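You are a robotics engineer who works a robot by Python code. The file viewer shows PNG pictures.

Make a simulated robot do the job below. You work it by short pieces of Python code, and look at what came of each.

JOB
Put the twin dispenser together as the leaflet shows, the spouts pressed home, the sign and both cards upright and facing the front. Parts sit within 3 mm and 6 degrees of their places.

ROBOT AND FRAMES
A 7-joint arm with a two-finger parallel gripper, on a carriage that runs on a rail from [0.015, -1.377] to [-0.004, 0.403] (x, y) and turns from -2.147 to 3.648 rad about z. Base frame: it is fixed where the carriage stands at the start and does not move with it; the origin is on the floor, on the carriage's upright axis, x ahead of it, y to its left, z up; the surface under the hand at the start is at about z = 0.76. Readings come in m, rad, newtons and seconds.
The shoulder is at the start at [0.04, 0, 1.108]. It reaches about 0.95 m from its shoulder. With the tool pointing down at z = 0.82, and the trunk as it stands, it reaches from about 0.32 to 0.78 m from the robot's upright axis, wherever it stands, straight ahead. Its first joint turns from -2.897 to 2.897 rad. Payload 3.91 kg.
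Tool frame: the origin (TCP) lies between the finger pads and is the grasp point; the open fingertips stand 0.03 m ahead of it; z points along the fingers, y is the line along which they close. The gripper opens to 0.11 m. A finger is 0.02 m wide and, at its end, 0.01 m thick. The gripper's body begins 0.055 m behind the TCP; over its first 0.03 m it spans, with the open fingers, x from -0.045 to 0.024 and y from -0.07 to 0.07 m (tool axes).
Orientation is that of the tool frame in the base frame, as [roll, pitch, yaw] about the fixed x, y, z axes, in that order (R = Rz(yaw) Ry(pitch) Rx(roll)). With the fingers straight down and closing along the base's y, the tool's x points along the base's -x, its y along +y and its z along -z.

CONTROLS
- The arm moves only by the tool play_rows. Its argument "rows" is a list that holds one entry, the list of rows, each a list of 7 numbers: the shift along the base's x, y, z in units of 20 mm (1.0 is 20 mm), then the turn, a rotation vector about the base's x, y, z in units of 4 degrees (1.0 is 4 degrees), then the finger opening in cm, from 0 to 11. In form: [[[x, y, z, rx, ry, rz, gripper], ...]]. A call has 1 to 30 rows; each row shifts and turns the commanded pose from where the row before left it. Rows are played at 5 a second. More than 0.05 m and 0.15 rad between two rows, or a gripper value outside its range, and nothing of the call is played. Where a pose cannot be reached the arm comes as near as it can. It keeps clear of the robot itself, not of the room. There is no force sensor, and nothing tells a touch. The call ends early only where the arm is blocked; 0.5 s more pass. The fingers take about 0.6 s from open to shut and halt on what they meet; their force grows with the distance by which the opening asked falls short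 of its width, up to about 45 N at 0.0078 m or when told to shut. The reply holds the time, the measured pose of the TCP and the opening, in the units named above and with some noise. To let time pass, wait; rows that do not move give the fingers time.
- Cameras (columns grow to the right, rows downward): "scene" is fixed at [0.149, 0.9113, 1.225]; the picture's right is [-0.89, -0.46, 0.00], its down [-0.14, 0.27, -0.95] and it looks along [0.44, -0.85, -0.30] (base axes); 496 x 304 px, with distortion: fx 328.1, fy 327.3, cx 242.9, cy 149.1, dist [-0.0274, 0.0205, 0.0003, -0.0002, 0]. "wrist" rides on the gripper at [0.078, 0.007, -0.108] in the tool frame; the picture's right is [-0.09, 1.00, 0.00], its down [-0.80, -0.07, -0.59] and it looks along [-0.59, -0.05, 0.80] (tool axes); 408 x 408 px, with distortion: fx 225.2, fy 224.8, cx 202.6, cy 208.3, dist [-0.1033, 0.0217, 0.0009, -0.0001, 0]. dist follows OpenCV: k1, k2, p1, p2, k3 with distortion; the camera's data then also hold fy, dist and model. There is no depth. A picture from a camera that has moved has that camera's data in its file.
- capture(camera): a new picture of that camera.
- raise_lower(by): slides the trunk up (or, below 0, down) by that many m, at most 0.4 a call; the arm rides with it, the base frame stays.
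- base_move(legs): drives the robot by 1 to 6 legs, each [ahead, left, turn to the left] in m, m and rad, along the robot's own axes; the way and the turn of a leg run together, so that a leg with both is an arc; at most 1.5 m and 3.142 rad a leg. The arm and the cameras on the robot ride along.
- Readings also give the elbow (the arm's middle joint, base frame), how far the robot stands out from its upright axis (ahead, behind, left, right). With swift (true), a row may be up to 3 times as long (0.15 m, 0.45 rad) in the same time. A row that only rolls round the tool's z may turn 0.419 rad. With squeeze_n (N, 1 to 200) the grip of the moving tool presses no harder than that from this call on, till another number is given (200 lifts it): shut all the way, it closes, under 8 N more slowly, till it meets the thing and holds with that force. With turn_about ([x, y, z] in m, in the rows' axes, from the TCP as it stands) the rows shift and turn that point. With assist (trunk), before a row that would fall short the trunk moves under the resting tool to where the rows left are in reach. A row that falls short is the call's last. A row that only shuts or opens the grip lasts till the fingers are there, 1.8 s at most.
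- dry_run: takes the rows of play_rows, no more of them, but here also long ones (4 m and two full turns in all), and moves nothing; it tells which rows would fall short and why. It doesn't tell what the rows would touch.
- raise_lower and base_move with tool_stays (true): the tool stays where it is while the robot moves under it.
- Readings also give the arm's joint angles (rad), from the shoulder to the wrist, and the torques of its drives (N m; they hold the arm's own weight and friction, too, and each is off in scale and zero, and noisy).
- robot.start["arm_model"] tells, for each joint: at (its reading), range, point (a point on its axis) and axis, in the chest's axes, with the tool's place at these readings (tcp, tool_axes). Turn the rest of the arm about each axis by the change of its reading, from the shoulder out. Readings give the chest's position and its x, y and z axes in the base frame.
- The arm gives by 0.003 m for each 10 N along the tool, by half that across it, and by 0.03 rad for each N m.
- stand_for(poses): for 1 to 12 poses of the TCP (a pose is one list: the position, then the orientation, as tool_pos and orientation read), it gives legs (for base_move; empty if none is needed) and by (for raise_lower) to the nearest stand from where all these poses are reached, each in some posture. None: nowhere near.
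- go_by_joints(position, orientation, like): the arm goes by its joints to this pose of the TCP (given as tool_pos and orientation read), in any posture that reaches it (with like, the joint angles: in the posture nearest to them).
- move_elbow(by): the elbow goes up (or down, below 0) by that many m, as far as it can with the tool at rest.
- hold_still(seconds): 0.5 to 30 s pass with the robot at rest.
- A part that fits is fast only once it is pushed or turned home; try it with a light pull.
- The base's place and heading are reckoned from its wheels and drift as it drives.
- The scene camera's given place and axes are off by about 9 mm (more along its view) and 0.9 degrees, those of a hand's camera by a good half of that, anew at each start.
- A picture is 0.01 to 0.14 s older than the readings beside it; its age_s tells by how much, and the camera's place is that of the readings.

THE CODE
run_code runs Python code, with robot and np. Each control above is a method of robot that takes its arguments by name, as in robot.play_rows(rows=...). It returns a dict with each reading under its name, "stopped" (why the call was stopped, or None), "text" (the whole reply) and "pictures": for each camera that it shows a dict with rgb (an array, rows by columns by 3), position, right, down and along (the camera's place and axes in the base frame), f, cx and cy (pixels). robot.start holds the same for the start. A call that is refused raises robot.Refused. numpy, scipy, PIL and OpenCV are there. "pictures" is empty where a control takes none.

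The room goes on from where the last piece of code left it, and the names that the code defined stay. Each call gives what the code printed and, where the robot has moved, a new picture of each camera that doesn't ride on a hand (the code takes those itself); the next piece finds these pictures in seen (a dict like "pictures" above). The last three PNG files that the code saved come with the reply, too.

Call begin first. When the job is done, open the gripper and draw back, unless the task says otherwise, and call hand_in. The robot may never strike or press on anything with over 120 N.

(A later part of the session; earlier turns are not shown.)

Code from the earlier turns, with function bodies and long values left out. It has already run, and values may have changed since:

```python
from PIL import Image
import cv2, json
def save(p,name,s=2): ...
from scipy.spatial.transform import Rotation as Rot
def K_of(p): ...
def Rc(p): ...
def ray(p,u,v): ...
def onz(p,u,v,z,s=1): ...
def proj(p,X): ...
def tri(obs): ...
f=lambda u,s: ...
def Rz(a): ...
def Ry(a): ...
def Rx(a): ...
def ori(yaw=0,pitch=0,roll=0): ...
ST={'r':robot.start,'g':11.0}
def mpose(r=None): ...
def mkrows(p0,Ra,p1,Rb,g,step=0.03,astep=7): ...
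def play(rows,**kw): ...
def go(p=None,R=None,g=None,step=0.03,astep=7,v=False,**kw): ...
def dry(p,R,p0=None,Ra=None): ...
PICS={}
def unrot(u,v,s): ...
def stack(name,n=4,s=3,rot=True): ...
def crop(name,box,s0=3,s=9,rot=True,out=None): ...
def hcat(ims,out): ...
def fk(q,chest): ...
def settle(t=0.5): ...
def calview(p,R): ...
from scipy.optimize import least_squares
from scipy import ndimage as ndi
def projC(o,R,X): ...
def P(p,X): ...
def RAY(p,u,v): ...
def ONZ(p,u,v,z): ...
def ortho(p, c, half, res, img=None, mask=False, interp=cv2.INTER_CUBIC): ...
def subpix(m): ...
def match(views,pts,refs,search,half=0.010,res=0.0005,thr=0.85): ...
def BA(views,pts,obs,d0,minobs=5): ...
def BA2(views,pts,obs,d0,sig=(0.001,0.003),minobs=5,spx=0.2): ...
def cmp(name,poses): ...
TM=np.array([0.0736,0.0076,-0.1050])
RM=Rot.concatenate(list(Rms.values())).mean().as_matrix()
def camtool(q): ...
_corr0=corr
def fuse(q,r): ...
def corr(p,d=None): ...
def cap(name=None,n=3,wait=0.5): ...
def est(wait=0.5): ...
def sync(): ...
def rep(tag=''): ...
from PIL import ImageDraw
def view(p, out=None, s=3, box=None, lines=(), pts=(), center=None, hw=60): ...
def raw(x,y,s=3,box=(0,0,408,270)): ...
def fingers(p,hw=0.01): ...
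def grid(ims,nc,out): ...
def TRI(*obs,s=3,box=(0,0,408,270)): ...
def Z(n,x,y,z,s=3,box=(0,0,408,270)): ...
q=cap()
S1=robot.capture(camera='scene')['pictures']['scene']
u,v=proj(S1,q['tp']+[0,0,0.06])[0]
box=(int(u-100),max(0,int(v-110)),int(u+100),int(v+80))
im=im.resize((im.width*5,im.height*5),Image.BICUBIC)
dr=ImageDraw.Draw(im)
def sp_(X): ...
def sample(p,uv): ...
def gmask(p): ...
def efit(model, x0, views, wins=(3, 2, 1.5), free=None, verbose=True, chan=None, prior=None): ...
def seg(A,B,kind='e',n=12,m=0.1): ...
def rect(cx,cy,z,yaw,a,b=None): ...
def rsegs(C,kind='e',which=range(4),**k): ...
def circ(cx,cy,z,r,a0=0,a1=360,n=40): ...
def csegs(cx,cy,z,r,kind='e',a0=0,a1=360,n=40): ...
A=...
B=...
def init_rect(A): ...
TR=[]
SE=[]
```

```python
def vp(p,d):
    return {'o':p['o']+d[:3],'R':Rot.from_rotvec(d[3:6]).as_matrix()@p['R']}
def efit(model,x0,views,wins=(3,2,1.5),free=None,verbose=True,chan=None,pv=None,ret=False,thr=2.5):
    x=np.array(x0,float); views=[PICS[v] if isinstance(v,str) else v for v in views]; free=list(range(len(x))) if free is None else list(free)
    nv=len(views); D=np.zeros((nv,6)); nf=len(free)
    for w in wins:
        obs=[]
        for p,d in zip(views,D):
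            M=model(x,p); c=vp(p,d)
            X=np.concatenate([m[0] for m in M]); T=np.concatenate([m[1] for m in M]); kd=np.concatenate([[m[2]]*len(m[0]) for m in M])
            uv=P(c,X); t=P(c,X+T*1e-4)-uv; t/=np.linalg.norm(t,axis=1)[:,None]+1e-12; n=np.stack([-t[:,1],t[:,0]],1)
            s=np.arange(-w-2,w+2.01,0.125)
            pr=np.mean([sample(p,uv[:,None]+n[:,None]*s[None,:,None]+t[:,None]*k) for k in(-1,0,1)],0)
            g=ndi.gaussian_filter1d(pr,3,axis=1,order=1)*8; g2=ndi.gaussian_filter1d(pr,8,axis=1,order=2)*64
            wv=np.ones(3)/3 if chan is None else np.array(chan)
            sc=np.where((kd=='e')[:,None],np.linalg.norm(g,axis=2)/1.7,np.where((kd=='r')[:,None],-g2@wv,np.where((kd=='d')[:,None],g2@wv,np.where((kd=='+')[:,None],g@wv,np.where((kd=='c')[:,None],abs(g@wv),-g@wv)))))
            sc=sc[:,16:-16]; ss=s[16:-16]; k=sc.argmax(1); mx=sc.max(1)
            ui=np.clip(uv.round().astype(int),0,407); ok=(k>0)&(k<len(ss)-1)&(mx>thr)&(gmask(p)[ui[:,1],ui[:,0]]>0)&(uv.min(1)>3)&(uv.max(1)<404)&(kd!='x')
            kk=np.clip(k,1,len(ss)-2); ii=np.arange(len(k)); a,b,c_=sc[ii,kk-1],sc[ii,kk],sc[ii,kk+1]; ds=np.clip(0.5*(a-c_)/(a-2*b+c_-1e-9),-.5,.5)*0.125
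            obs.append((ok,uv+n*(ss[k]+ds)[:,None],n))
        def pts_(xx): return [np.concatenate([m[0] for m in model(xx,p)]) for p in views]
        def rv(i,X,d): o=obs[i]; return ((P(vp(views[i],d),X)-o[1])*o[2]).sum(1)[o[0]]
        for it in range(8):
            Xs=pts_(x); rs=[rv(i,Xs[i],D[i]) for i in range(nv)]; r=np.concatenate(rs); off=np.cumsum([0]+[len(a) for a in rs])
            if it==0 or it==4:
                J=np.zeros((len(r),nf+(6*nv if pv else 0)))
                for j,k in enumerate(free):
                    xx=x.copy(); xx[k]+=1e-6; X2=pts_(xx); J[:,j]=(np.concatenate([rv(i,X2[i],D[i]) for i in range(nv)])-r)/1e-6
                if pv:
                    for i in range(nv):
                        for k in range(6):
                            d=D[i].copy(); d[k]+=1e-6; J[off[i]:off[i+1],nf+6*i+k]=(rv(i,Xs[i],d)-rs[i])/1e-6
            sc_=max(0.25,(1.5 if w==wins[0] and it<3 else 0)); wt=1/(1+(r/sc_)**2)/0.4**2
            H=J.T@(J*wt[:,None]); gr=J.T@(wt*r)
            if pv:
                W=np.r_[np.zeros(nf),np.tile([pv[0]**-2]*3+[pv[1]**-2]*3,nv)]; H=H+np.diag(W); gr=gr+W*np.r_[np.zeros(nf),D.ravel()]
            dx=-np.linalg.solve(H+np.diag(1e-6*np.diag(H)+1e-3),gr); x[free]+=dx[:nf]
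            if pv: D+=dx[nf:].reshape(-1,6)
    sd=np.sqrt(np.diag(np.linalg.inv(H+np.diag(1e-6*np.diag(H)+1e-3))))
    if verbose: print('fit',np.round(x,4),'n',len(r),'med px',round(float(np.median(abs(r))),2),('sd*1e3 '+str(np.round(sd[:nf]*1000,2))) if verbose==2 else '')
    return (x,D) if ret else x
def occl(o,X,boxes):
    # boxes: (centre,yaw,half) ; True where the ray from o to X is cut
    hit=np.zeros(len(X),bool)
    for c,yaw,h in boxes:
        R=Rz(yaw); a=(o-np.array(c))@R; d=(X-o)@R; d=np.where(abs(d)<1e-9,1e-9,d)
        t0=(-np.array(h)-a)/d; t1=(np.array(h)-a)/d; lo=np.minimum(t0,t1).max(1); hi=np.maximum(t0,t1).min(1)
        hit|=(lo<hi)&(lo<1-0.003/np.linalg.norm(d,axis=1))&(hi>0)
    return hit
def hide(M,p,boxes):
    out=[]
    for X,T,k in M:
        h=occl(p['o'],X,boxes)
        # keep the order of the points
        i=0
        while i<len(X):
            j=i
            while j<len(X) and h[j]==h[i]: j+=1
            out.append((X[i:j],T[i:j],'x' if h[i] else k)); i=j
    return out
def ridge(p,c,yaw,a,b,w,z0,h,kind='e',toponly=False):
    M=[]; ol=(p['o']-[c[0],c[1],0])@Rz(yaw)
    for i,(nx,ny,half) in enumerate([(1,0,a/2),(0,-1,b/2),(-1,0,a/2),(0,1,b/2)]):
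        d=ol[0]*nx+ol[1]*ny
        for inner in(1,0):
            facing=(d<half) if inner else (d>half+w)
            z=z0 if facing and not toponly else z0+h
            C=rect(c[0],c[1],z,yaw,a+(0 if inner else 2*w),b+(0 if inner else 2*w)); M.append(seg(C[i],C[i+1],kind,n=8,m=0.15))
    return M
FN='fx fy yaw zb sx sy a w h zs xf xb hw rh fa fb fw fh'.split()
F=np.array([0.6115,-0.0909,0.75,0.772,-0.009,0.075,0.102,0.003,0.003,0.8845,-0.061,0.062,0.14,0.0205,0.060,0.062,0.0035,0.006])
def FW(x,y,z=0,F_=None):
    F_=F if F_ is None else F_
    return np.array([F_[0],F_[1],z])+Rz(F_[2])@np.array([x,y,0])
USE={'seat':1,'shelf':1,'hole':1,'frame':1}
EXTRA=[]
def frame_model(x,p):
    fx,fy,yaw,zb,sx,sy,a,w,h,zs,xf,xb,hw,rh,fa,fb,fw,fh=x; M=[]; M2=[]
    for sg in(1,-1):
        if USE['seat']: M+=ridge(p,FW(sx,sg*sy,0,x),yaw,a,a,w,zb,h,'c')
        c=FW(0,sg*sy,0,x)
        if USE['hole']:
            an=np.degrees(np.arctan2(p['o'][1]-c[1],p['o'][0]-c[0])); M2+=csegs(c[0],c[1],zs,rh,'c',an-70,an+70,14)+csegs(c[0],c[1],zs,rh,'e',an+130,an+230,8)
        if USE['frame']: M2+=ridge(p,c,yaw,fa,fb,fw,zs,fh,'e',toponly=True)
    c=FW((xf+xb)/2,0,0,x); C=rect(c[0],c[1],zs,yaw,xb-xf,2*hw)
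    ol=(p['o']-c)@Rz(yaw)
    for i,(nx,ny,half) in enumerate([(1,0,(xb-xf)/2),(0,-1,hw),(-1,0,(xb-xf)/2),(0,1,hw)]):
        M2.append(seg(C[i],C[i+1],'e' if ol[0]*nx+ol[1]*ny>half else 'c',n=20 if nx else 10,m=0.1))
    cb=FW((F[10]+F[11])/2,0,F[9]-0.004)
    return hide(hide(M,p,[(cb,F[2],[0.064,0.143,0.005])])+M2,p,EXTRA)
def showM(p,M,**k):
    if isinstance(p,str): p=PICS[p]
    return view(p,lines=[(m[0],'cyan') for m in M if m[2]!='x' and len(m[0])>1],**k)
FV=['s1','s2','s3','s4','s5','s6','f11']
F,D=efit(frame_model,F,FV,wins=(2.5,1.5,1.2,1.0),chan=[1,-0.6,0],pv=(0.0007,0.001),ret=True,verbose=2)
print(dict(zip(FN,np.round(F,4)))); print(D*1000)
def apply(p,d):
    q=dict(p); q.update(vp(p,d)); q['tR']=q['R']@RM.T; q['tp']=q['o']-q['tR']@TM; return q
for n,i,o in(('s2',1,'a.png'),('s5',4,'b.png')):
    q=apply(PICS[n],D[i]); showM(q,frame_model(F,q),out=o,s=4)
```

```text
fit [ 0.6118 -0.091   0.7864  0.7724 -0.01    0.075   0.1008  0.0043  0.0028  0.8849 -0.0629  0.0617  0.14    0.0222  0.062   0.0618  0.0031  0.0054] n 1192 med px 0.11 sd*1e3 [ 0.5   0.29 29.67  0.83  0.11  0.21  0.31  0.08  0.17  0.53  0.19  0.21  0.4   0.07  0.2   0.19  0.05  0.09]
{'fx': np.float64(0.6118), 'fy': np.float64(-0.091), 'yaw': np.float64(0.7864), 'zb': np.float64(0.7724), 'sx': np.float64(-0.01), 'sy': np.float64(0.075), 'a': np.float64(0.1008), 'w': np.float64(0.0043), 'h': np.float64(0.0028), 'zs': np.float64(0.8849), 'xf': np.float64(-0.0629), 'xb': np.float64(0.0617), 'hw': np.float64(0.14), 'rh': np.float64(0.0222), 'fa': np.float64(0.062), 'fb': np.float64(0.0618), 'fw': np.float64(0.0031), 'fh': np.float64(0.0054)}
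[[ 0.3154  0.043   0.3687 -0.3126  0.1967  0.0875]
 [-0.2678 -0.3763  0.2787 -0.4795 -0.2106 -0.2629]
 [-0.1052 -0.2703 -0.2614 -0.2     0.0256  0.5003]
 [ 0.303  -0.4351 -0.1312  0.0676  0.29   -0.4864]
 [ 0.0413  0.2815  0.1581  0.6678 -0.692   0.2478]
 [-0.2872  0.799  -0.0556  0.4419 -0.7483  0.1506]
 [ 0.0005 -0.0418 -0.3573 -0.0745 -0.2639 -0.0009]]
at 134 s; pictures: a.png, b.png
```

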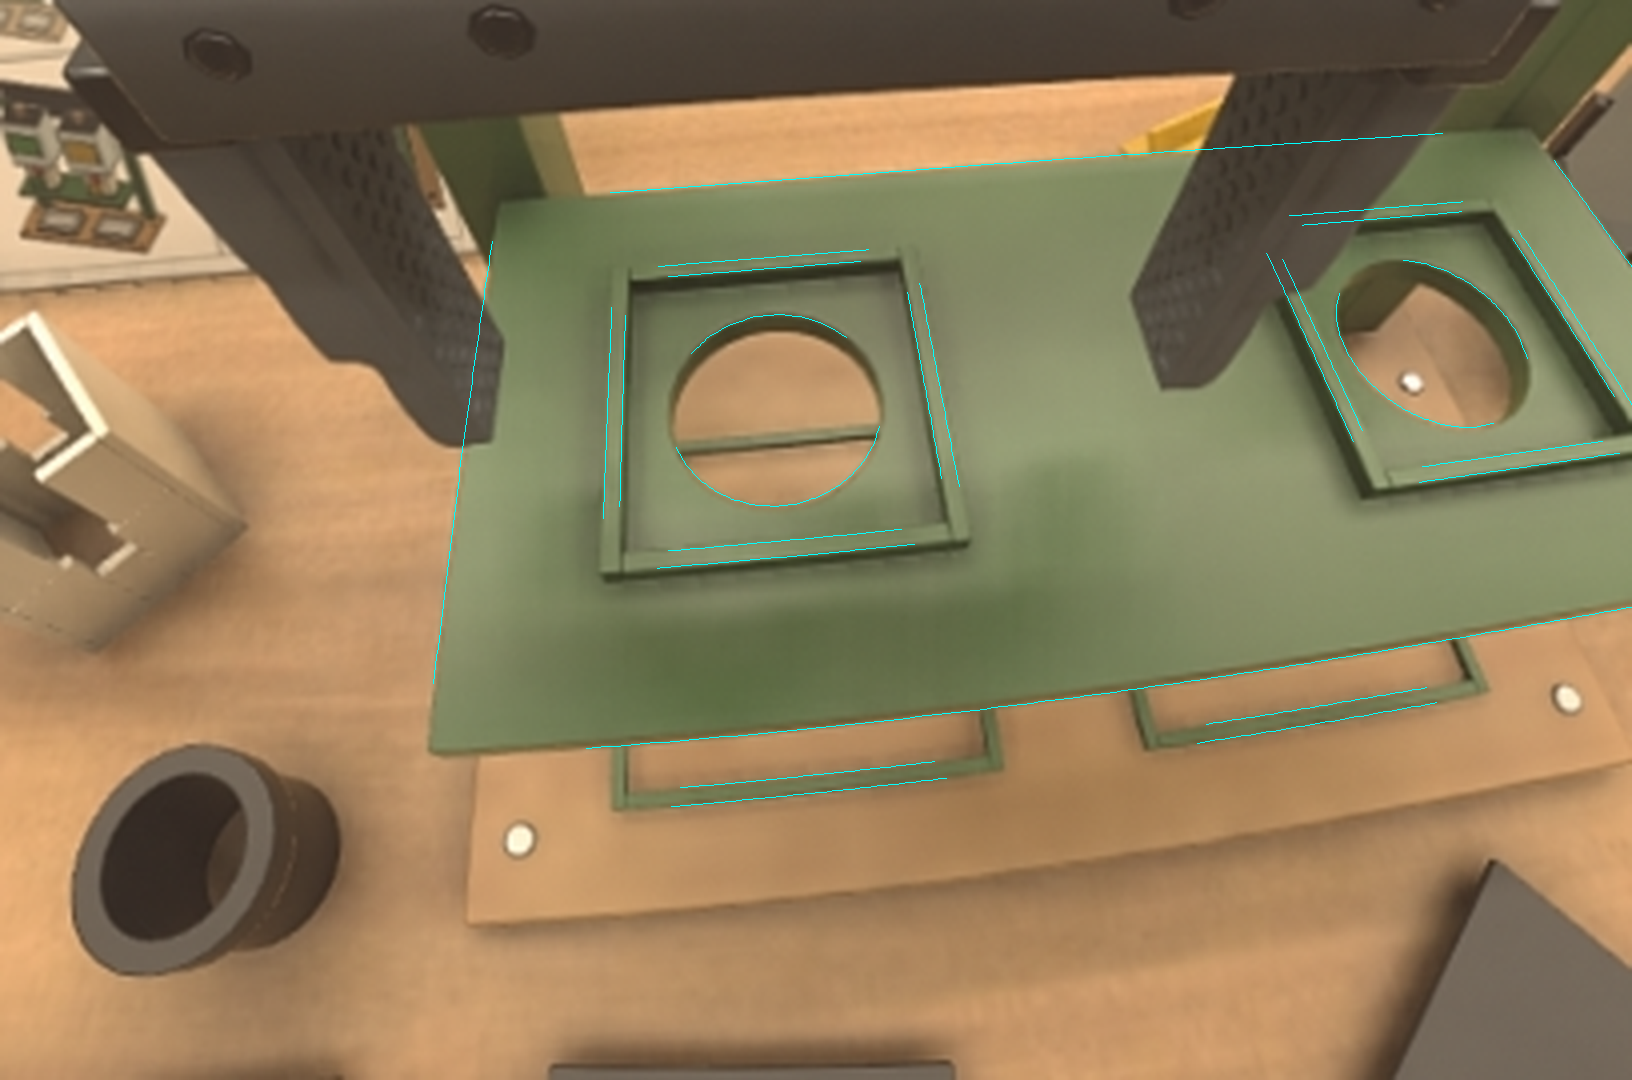

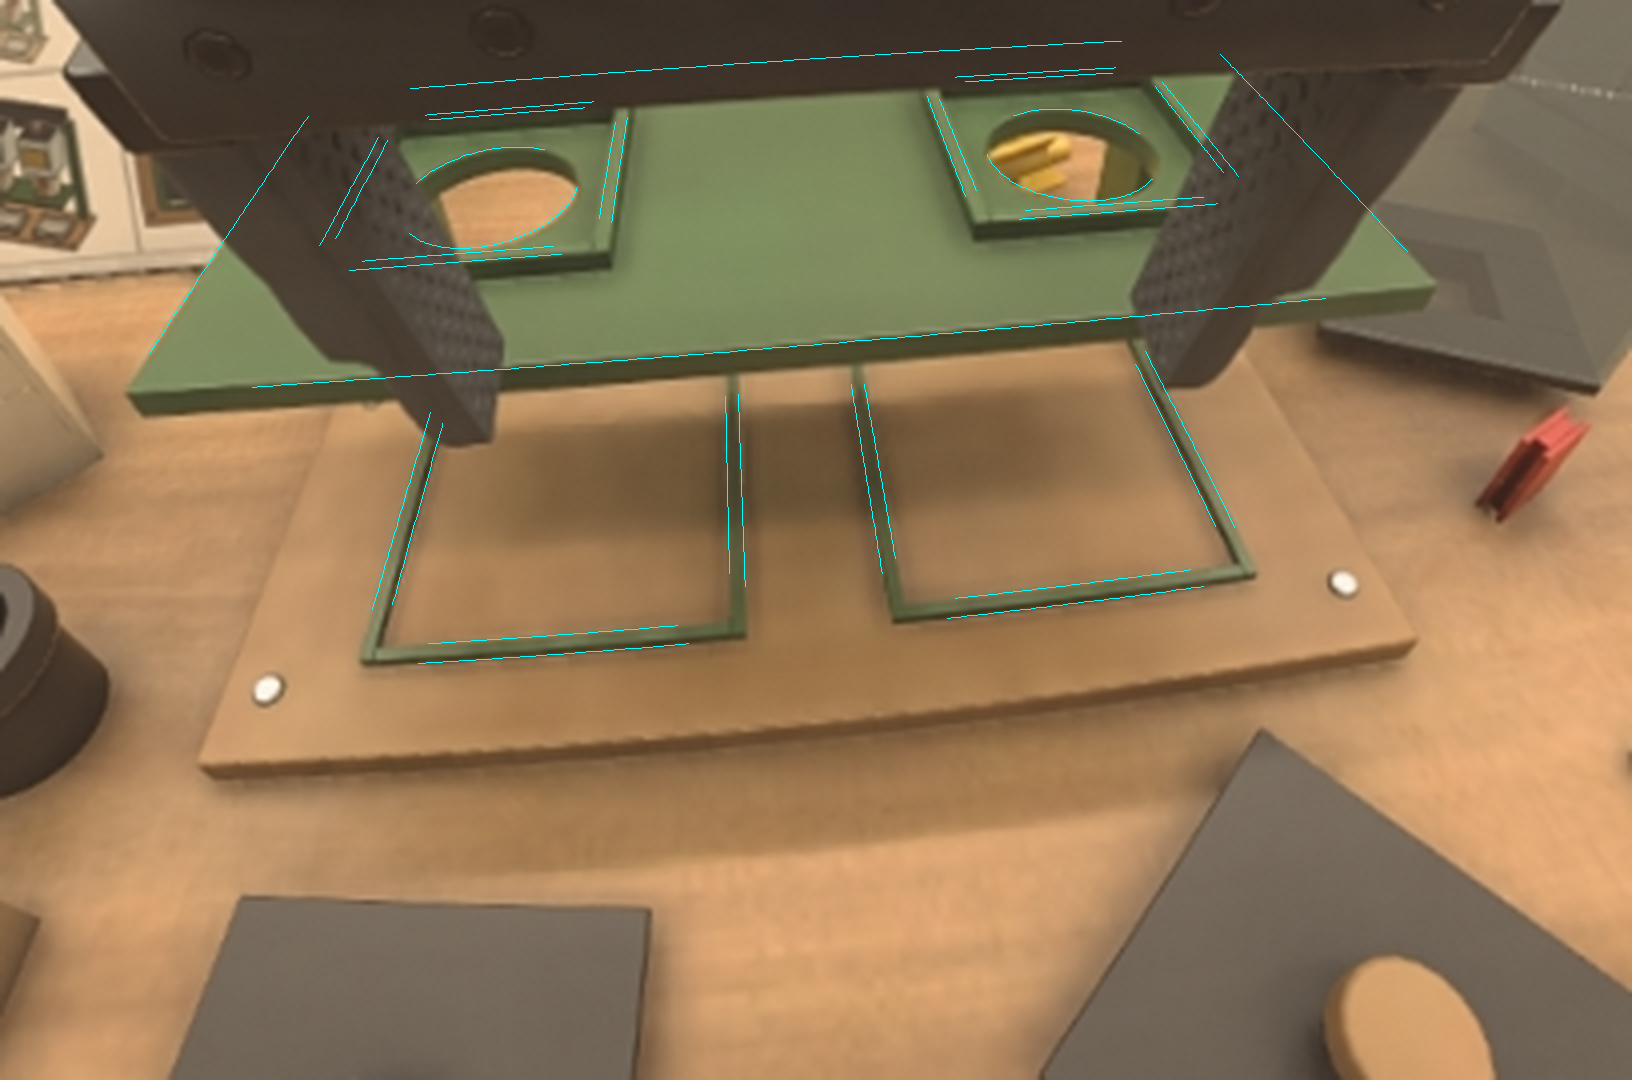

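```python
for n,d in zip(FV,D): PICS[n]=apply(PICS[n],d)
FC=np.array([0,0.0005,0])
def rotv(Ra,Rb): return Rot.from_matrix(Ra@Rb.T).as_rotvec()
def rel(d=(0,0,0),rv=None,**k):
    R=ST['R'] if rv is None else Rot.from_rotvec(rv).as_matrix()@ST['R']
    return go(ST['p']+np.array(d),R,**k)
def gop(p,R,tol=0.0006,it=2,v=True,**k):
    p=np.array(p,float); go(p,R,**k)
    for i in range(it+1):
        q,Q=est(); e=p-q; er=rotv(R,Q)
        if (np.linalg.norm(e)<tol and np.linalg.norm(er)<0.005) or i==it: break
        rel(e,er)
    if v: print('gop',q,'err mm',np.round(-e*1000,1),'deg',np.round(-np.degrees(er),2),'its',i,'grip',ST['r']['grip_width'])
def tip2tcp(t,R): return np.array(t)-R@(np.array([0,0,0.03])+FC)
def tray_pose(c,yaw,z0):
    R=ori(yaw,47); t=np.array([c[0],c[1],z0+0.0117])+Rz(yaw)@[-0.030,0,0]; return tip2tcp(t,R),R
pA,RA=tray_pose((0.4335,0.1536),4.95,0.760)
go([0.42,0.25,1.05],ori(0,0))
print(pA,dry(pA+[0,0,0.06],RA))
go(pA+[0,0,0.07],RA); rep()
print(dry(pA,RA))
gop(pA+[0,0,0.03],RA); q=cap('ta')
x=efit(lambda x,p:rsegs(rect(*x),'r'),[0.4335,0.1536,0.776,4.95,0.0975,0.0975],['ta'],chan=[0,0,1],free=[0,1,2,3])
view('ta','a.png',lines=[rect(*x)])
```

```text
[0.3818 0.1486 0.7922] every row is in reach
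 t 138.9 pos [0.3823 0.1469 0.8607] err mm [ 0.5 -1.8 -1.4] rot err [0.07 0.12 0.1 ] grip 0.1098 q [-0.47  0.81  0.43  2.45 -2.32  1.08  2.93]
every row is in reach
gop [0.3815 0.1499 0.8227] err mm [-0.3  1.3  0.5] deg [-0.44 -0.09  0.07] its 2 grip 0.1098
fit [0.435  0.1545 0.7778 4.935  0.0975 0.0975] n 48 med px 0.07
at 143 s; pictures: scene, a.png
```

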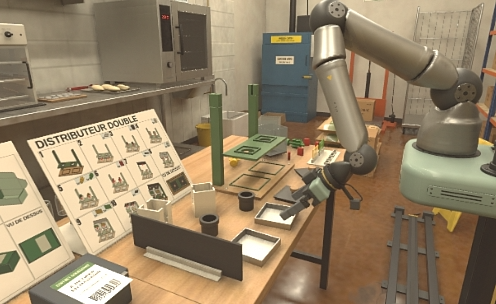

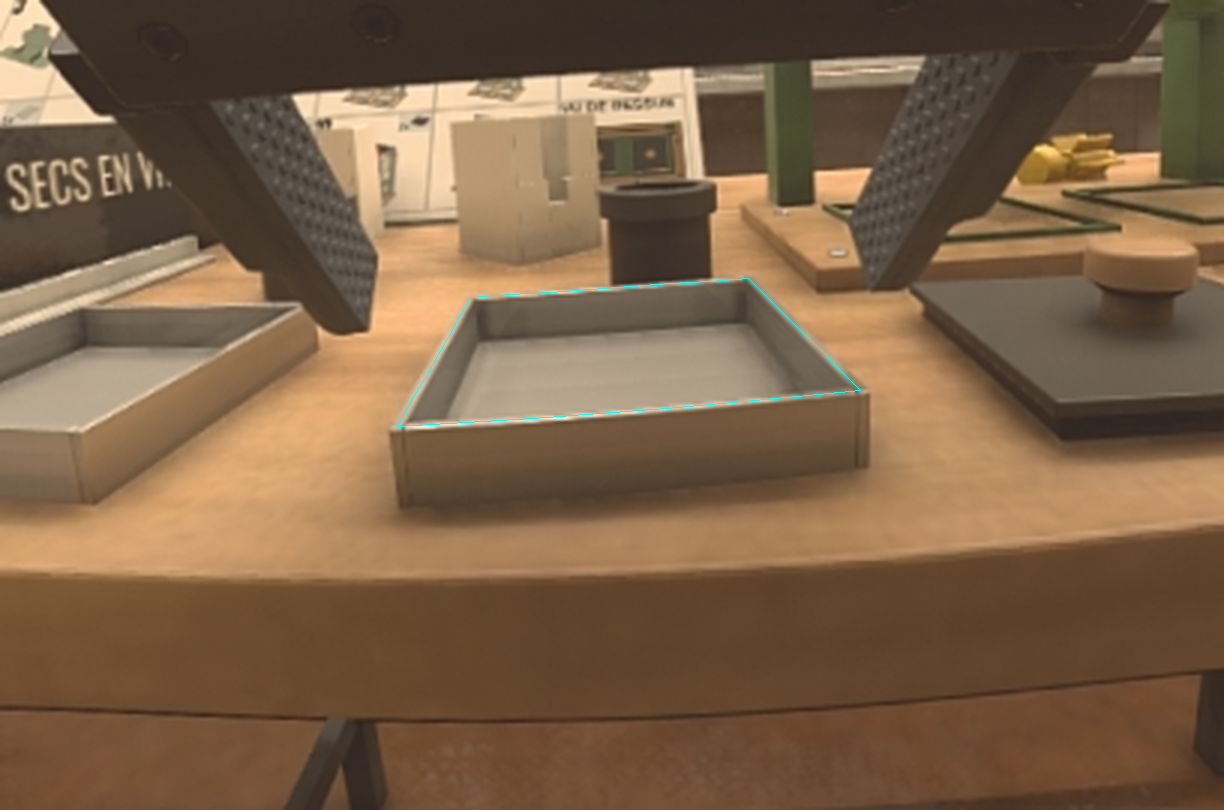

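```python
def tray_model(x,p):
    cx,cy,z,yaw,h,ry,rx=x; R=Rz(yaw)@Ry(ry)@Rx(rx); T=lambda C:C@R.T+[cx,cy,z]
    M=rsegs(T(rect(0,0,0,0,0.0975)),'r')
    if TB: C=T(rect(0,0,-h,0,0.1)); M+=[seg(C[2],C[3],'c')]
    return M
TB=True
x=efit(tray_model,[*x[:4],0.017,0,0],['ta'],free=[0,1,2,3,4],chan=[0.6,0,0.4],wins=(3,2))
x2=efit(tray_model,x,['ta'],chan=[0.6,0,0.4],wins=(2,))
q=PICS['ta']
tp,tR=tray_pose(x[:2],x[3],x[2]-x[4]); print(tp-q['tp'])
rel(tp-q['tp'],rotv(tR,q['tR']),step=0.01); q=cap('ta2')
x=efit(tray_model,x,['ta2'],free=[0,1,2,3],chan=[0.6,0,0.4]); tp,tR=tray_pose(x[:2],x[3],x[2]-x[4]); print(tp-q['tp'],np.degrees(rotv(tR,q['tR'])))
showM(q,tray_model(x,q),out='a.png')
```

```text
fit [0.4349 0.1545 0.7778 4.9808 0.0179 0.     0.    ] n 59 med px 0.09 
fit [ 0.4351  0.1546  0.7777  4.8505  0.018  -0.1185 -0.1559] n 59 med px 0.11 
[ 0.0017 -0.0004 -0.0306]
fit [0.4353 0.1542 0.7775 5.1102 0.0179 0.     0.    ] n 58 med px 0.16 
[-0.0008 -0.001   0.0003] [-0.0377 -0.1132  0.0712]
at 144 s; pictures: scene, a.png
```

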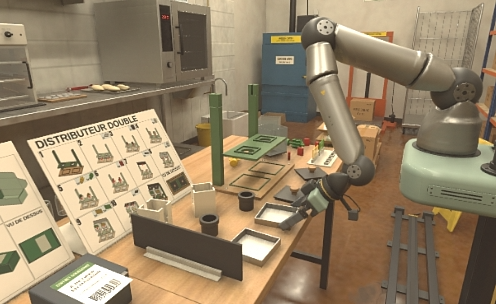

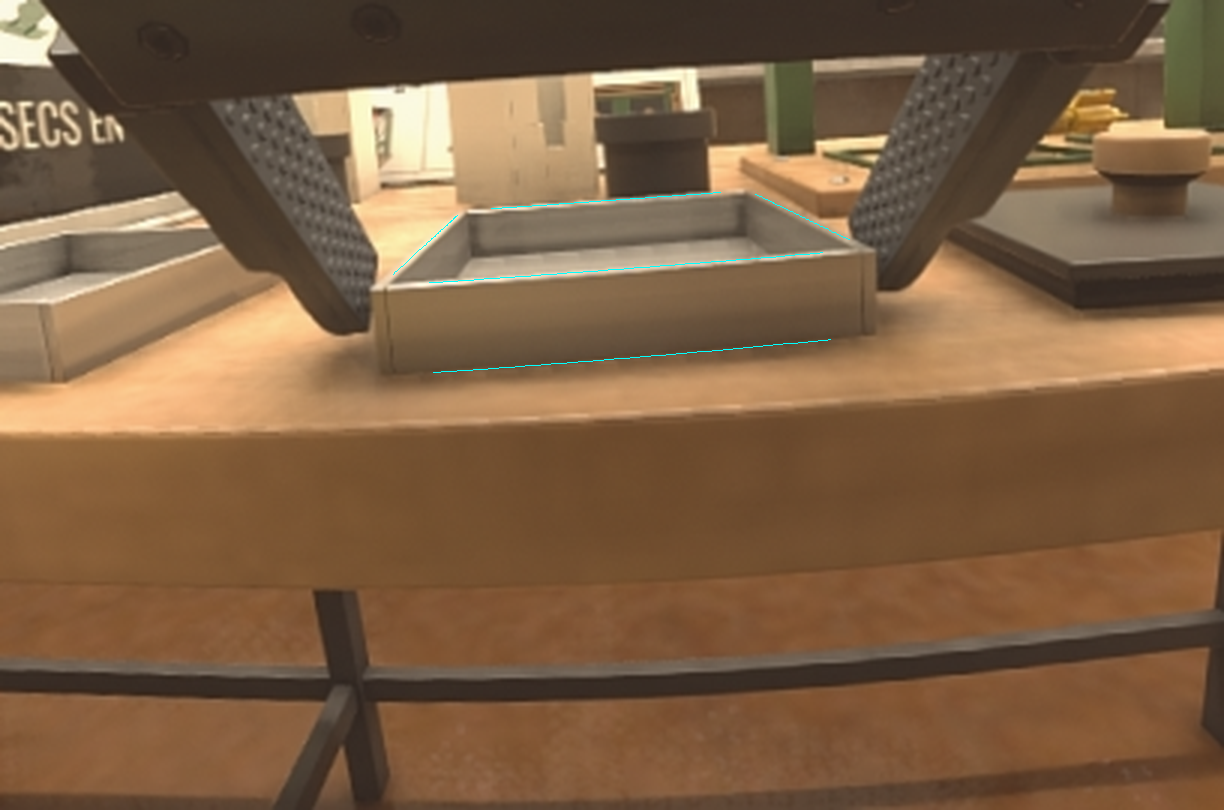

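```python
def grip(g,**k):
    ST['g']=g; r=play([[0,0,0,0,0,0,g]],**k); settle(0.5); return ST['r']['grip_width']
print(grip(9.0,squeeze_n=40))
q=cap('ta3'); x=efit(tray_model,x,['ta3'],free=[0,1,2,3],chan=[0.6,0,0.4])
def inhand(q,c,R): return q['tR'].T@(np.array(c)-q['tp']),q['tR'].T@R
H=inhand(q,x[:3],Rz(x[3])); print(H)
rel([0,0,0.05],step=0.01); q=cap('ta4')
def tray_pred(q,H):
    c=q['tp']+q['tR']@H[0]; e=Rot.from_matrix(q['tR']@H[1]).as_euler('xyz',degrees=True); return [*c,e[2],0.018,e[1],e[0]]
def tray_H(q,x): return inhand(q,x[:3],Rz(x[3])@Ry(x[5])@Rx(x[6]))
x0=tray_pred(q,H); print(np.array(x0)); x=efit(tray_model,x0,[q],free=[0,1,2,3,5,6],chan=[0.6,0,0.4]); print(tray_H(q,x),q['g'])
showM(q,tray_model(x,q),out='a.png')
def place_pose(c,Robj,H):
    R=Robj@H[1].T; return np.array(c)-R@H[0],R
for sg in(1,-1):
    pp,RR=place_pose(FW(F[4],sg*F[5],F[3]+0.018),Rz(F[2]),H); print(pp,dry(pp+[-0.13,0,0.05],RR))
```

```text
0.0991
fit [0.4347 0.154  0.7773 5.2011 0.0179 0.     0.    ] n 54 med px 0.15 
(array([-0.0248,  0.0003,  0.0468]), array([[-0.6824,  0.0065, -0.731 ],
       [ 0.0093,  1.    ,  0.0002],
       [ 0.731 , -0.0066, -0.6824]]))
[0.4347 0.1556 0.8272 5.1848 0.018  0.2133 0.0012]
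fit [ 0.4359  0.1564  0.827   4.5107  0.018   0.065  -0.362 ] n 53 med px 0.11 
(array([-0.0255,  0.001 ,  0.0479]), array([[-0.6843,  0.0031, -0.7292],
       [-0.0025,  1.    ,  0.0065],
       [ 0.7292,  0.0063, -0.6843]])) 0.0991
[ 0.5496 -0.0167  0.8042] would fall short: row 3, 4 (row 3: joint 4 at its end (1 is at the shoulder); short by 0.021 m and 0.0 rad; the last pose is in reach with the trunk moved by -0.3 m; with assist the robot looks for a place from which the rows are in reach)
[ 0.5517 -0.1667  0.8042] would fall short: row 2, 3, 4, 5, 6, 7 (row 2: joint 4 at its end (1 is at the shoulder); short by 0.005 m and 0.0 rad; the last pose is in reach with the trunk moved by -0.3 m; with assist the robot looks for a place from which the rows are in reach)
at 148 s; pictures: scene, a.png
```

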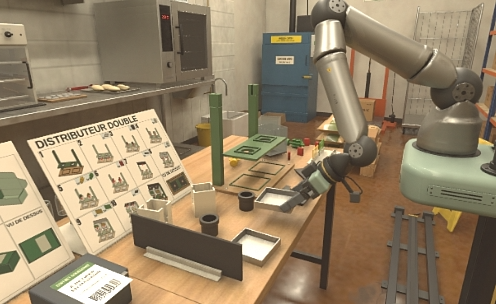

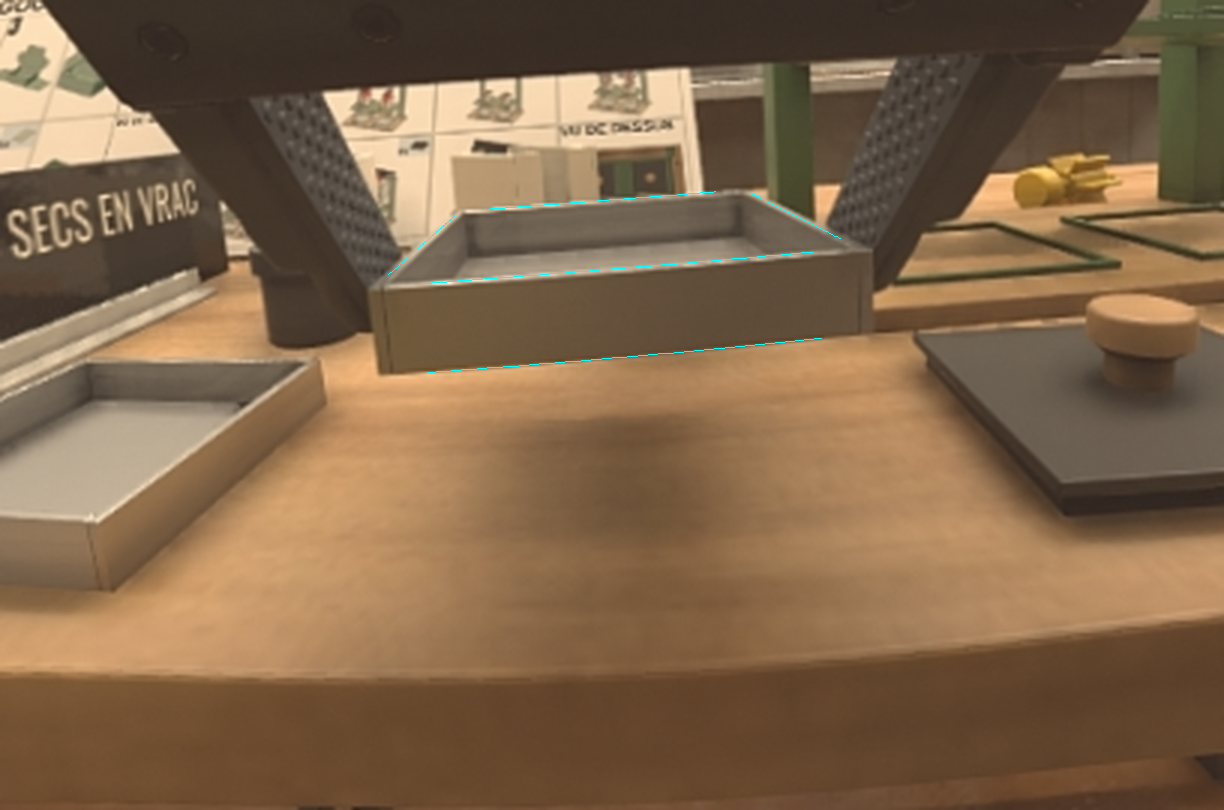

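```python
print('spout top',TRI(('t1',647,218),('t2',960,205)) , TRI(('t1',647,218),('ta',657,187)))
def dryw(wps):
    rows=[];p0,Ra=ST['p'],ST['R']
    for p,R in wps: rows+=mkrows(p0,Ra,np.array(p),R,ST['g'],0.05,8); p0,Ra=np.array(p),R
    if len(rows)>30:
        rows=[];p0,Ra=ST['p'],ST['R']
        for p,R in wps: rows+=mkrows(p0,Ra,np.array(p),R,ST['g'],0.12,20); p0,Ra=np.array(p),R
    return robot.dry_run(rows=[rows])['text']
pp,RR=place_pose(FW(F[4],-F[5],F[3]+0.018),Rz(F[2]),H)
W=[([0.42,0.15,0.87],ST['R']),([0.505,0.02,0.865],RR),([0.515,pp[1],0.85],RR),(pp+[-0.01,0,0.02],RR)]
t=dryw(W+[(pp,RR)]); print(t)
if t.startswith('every'):
    for p_,R_ in W: go(p_,R_,step=0.02)
    gop(pp+[0,0,0.008],RR)
    q=cap('tb'); showM(q,frame_model(F,q)+tray_model(tray_pred(q,H),q),out='a.png',s=4)
```

```text
spout top (array([0.5314, 0.1397, 0.8094]), array([2. , 1.9])) (array([0.5364, 0.1394, 0.8061]), array([0.2, 0.2]))
every row is in reach
gop [ 0.5518 -0.1664  0.8127] err mm [0.2 0.3 0.5] deg [-0.08  0.35  0.09] its 2 grip 0.0991
at 159 s; pictures: scene, a.png
```

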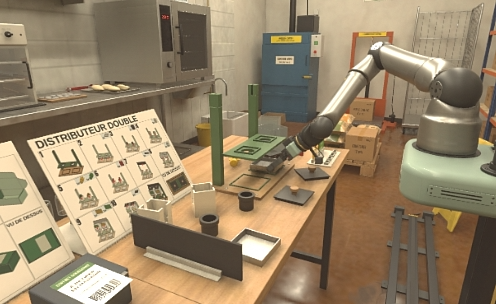

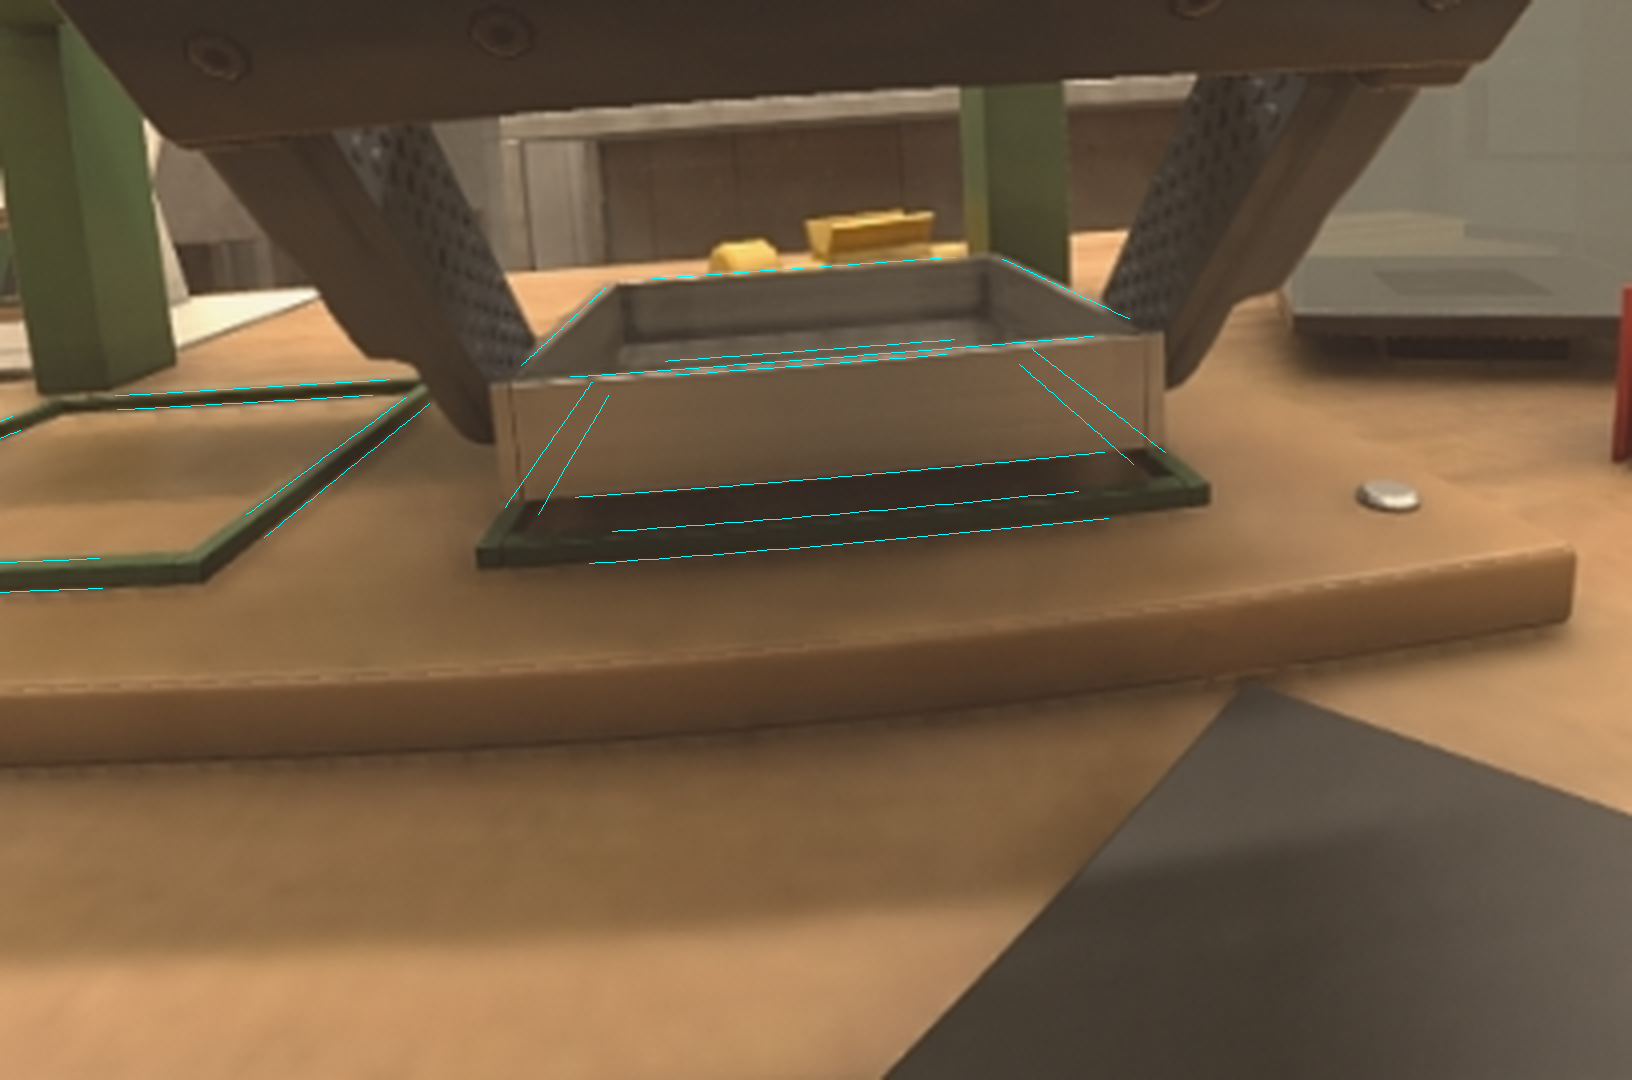

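```python
def locate(q,model=None,wins=(2.5,1.5,1.0),chan=[1,-0.6,0],pv=(0.001,0.001),v=True):
    model=model or frame_model
    _,D=efit(model,F,[q],free=[],wins=wins,chan=chan,pv=pv,ret=True,verbose=False)
    if v: print('locate d',np.round(D[0]*1000,2))
    return apply(q,D[0])
def tray_model(x,p):
    cx,cy,z,yaw,h,ry,rx=x; R=Rz(yaw)@Ry(ry)@Rx(rx); T=lambda C:C@R.T+[cx,cy,z]
    M=rsegs(T(rect(0,0,0,0,0.0975)),'r',which=[1,3])
    C=T(rect(0,0,-h,0,0.1)); U=T(rect(0,0,0,0,0.1)); M+=[seg(C[2],C[3],'e'),seg(U[0],U[1],'e'),seg(C[2],U[2],'e',m=0.2),seg(C[3],U[3],'e',m=0.2)]
    return M
x0=tray_pred(q,H); EXTRA=[(np.array(x0[:3])-[0,0,0.009],x0[3],[0.052,0.052,0.010])]
q2=locate(q)
x=efit(tray_model,tray_pred(q2,H),[q2],free=[0,1,2,3],verbose=2,wins=(1.5,1)); print('target',FW(F[4],-F[5],F[3]+0.018))
# seat's front corners
def seatfront(x,p):
    C=rect(x[0],x[1],x[2],F[2],x[3]); U=C+[0,0,0.003]
    return [seg(C[2],C[3],'e'),seg(C[2],U[2],'e',m=0.3,n=5),seg(C[3],U[3],'e',m=0.3,n=5)]
for w in(0.108,0.109): efit(seatfront,[*FW(F[4],-F[5],F[3]),w],[q2],free=[0,1,2],wins=(1.5,1))
showM(q2,frame_model(F,q2)+tray_model(x,q2),out='a.png',s=7,box=(90,110,310,220))
```

```text
locate d [-0.22 -0.81 -0.04  0.52 -0.45 -0.29]
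fit [ 0.6037 -0.1666  0.7984  0.9959  0.018   0.3271 -0.0414] n 43 med px 0.08 sd*1e3 [  0.29   0.12   0.1  258.64]
target [ 0.6028 -0.1662  0.7904]
fit [ 0.565  -0.1806  0.7902  0.108 ] n 15 med px 0.1 
fit [ 0.5615 -0.1827  0.7921  0.109 ] n 15 med px 0.07
at 159 s; pictures: a.png
```

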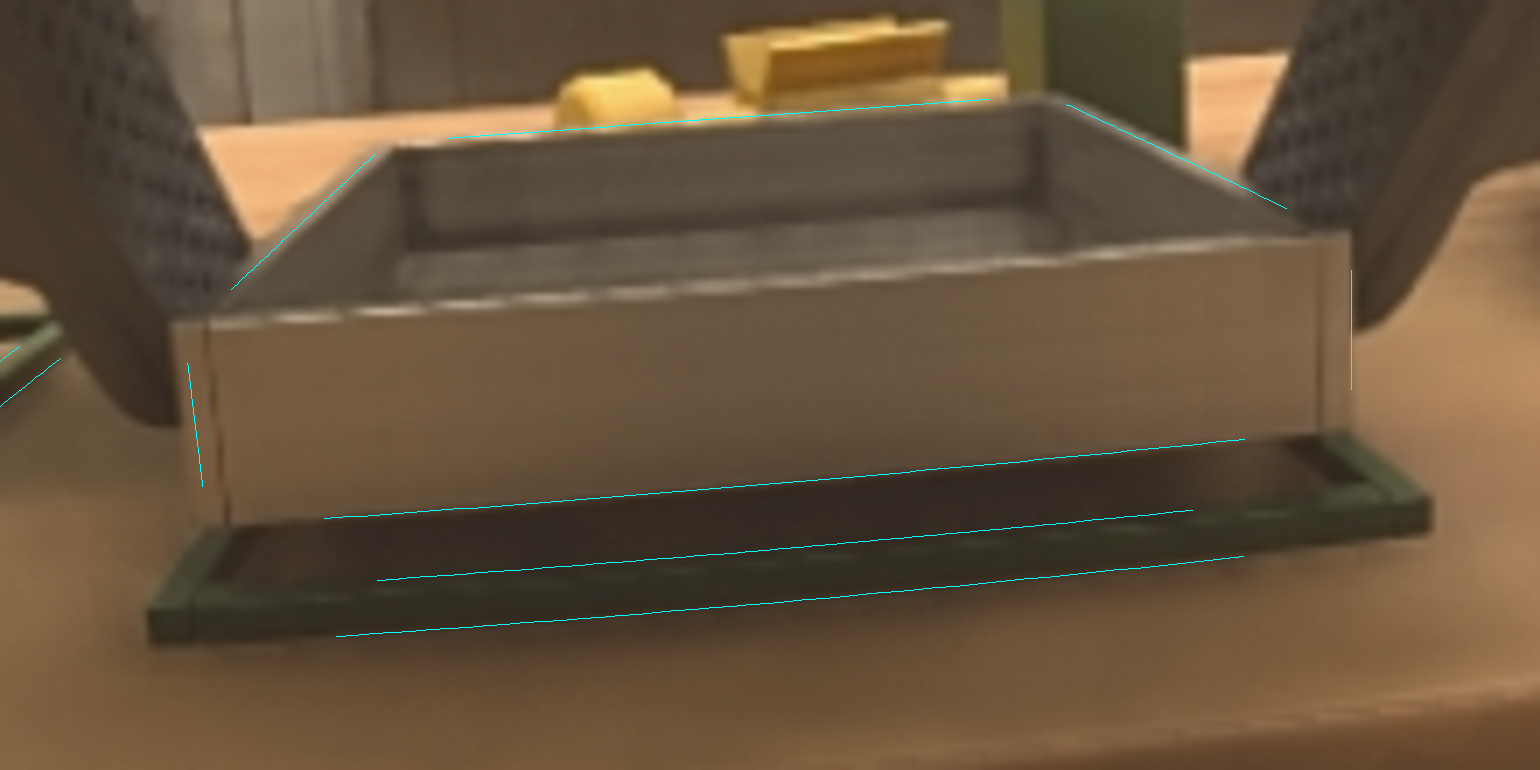

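```python
rel([0,0,-0.004],step=0.002); qa=cap('tc'); print(qa['tp'],qa['tq'])
rel([0,0,-0.0042],step=0.002); qb=cap('td'); print(qb['tp'],qb['tq'])
ims=[]
for q in(qa,qb):
    x0=tray_pred(q,H); EXTRA=[(np.array(x0[:3])-[0,0,0.009],x0[3],[0.052,0.052,0.010])]
    q2=locate(q); print(np.array(tray_pred(q2,H)))
    ims.append(showM(q2,tray_model(tray_pred(q2,H),q2),s=7,box=(90,115,310,205)))
grid(ims,1,'a.png')
```

```text
[ 0.5519 -0.1662  0.8083] [  1.4  -18.95   6.85  -0.99  -0.46   0.35  -0.12]
[ 0.5525 -0.1663  0.8075] [  0.58 -16.03   3.81  -0.38   0.36   0.13  -0.27]
locate d [-0.61 -0.61 -0.01  0.94 -0.53 -0.34]
[ 0.6024 -0.1662  0.7944  0.8857  0.018   0.192   0.0243]
locate d [-0.68 -0.04  0.04  0.83 -0.48 -0.2 ]
[ 0.603  -0.1659  0.7938  0.5865  0.018  -0.073   0.1835]
at 161 s; pictures: scene, a.png
```

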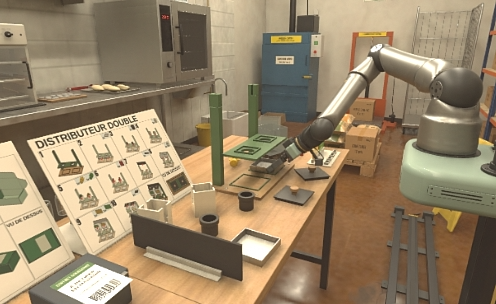

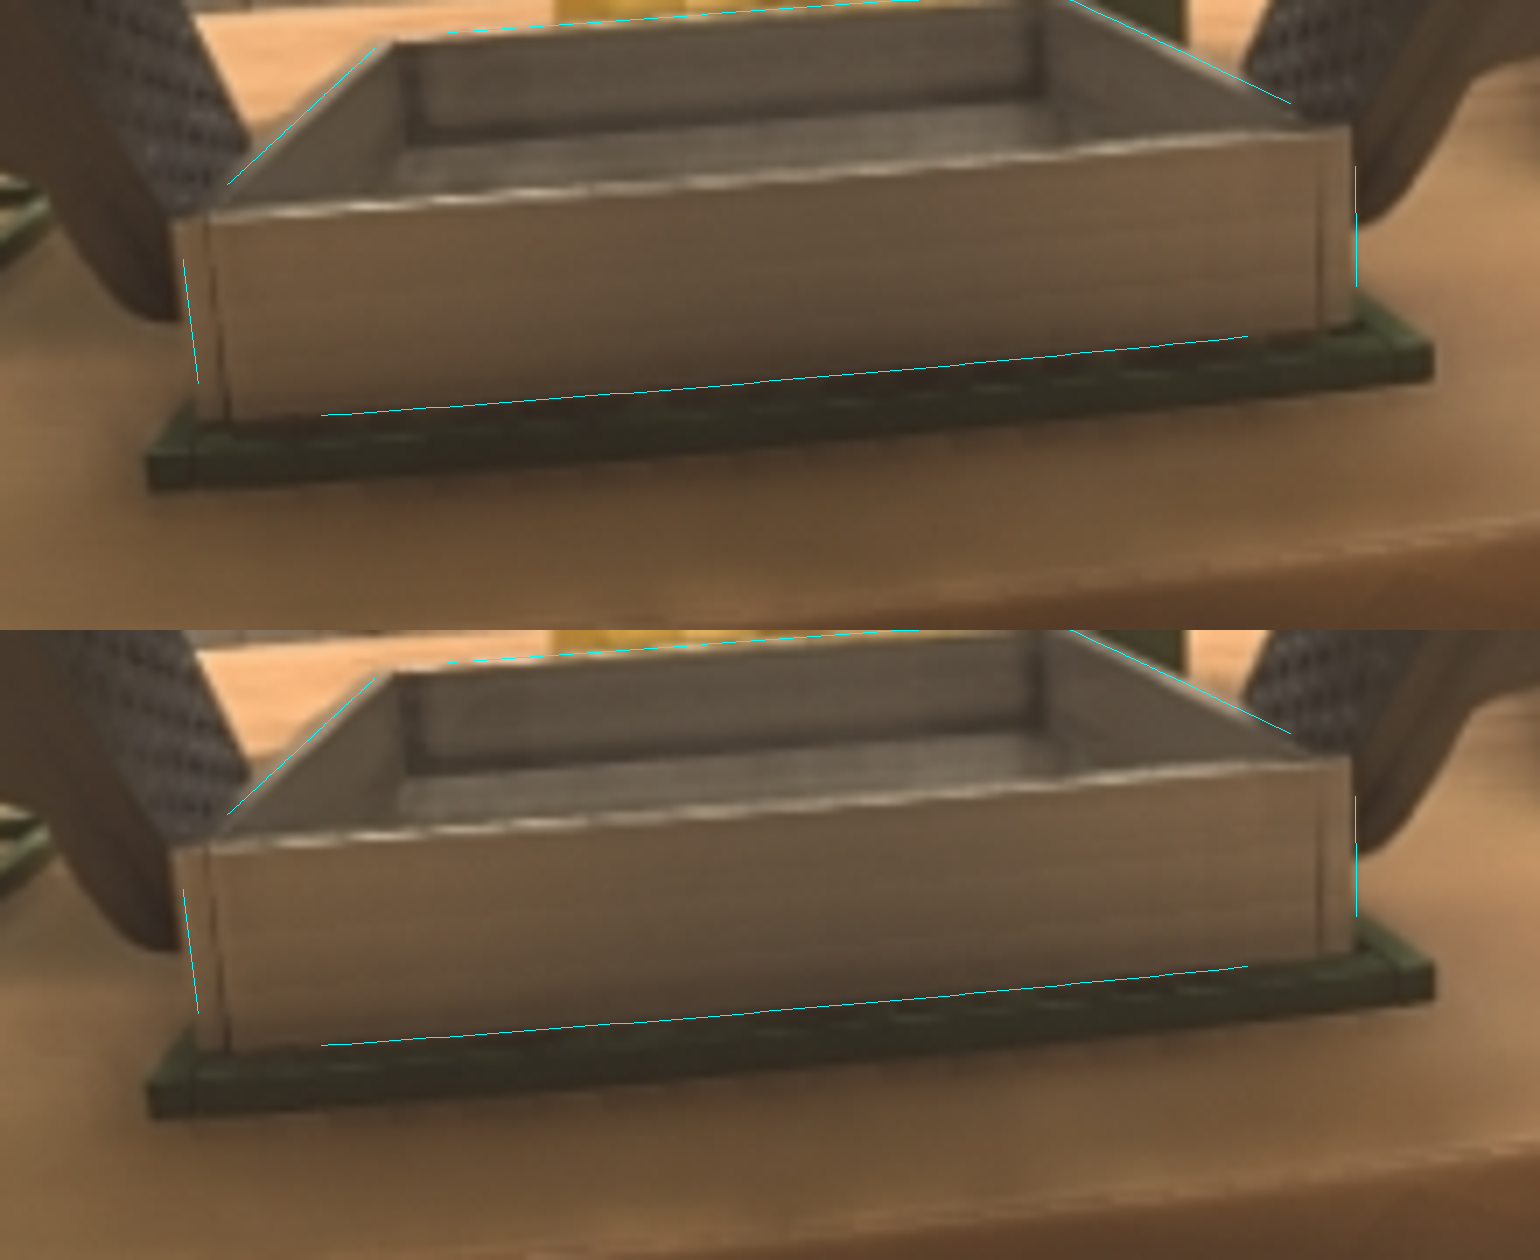

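```python
rel([0,0,0.0035],step=0.002)
PICS['x']=q2; B=(90,115,310,205)
def L(X): return (np.array(X)-FW(0,0))@Rz(F[2])
for n,(x_,y_) in dict(trayL=(197,1053),trayR=(1354,952),outL=(148,1085),outR=(1434,965),seamL=(192,1082),seamR=(1390,968),outL2=(192,1028),outR2=(1358,915)).items():
    print(n,L(Z('x',x_,y_-630,0.7756,7,B))*1000)
im=q2['rgb'].astype(float); g=np.clip(im/110,0,1)**0.8*255
qq=dict(q2); qq['rgb']=g.astype(np.uint8)
hcat([view(qq,s=16,box=(260,125,310,170)),view(qq,s=16,box=(95,140,145,185))],'a.png')
```

```text
trayL [-58.5025 -23.6881 775.6   ]
trayR [ -59.0245 -124.7983  775.6   ]
outL [-64.8831 -21.4071 775.6   ]
outR [ -64.135  -129.7277  775.6   ]
seamL [-64.8787 -25.0248 775.6   ]
seamR [ -63.6868 -125.9174  775.6   ]
outL2 [-52.3304 -21.5442 775.6   ]
outR2 [ -49.6107 -129.5614  775.6   ]
at 162 s; pictures: scene, a.png
```

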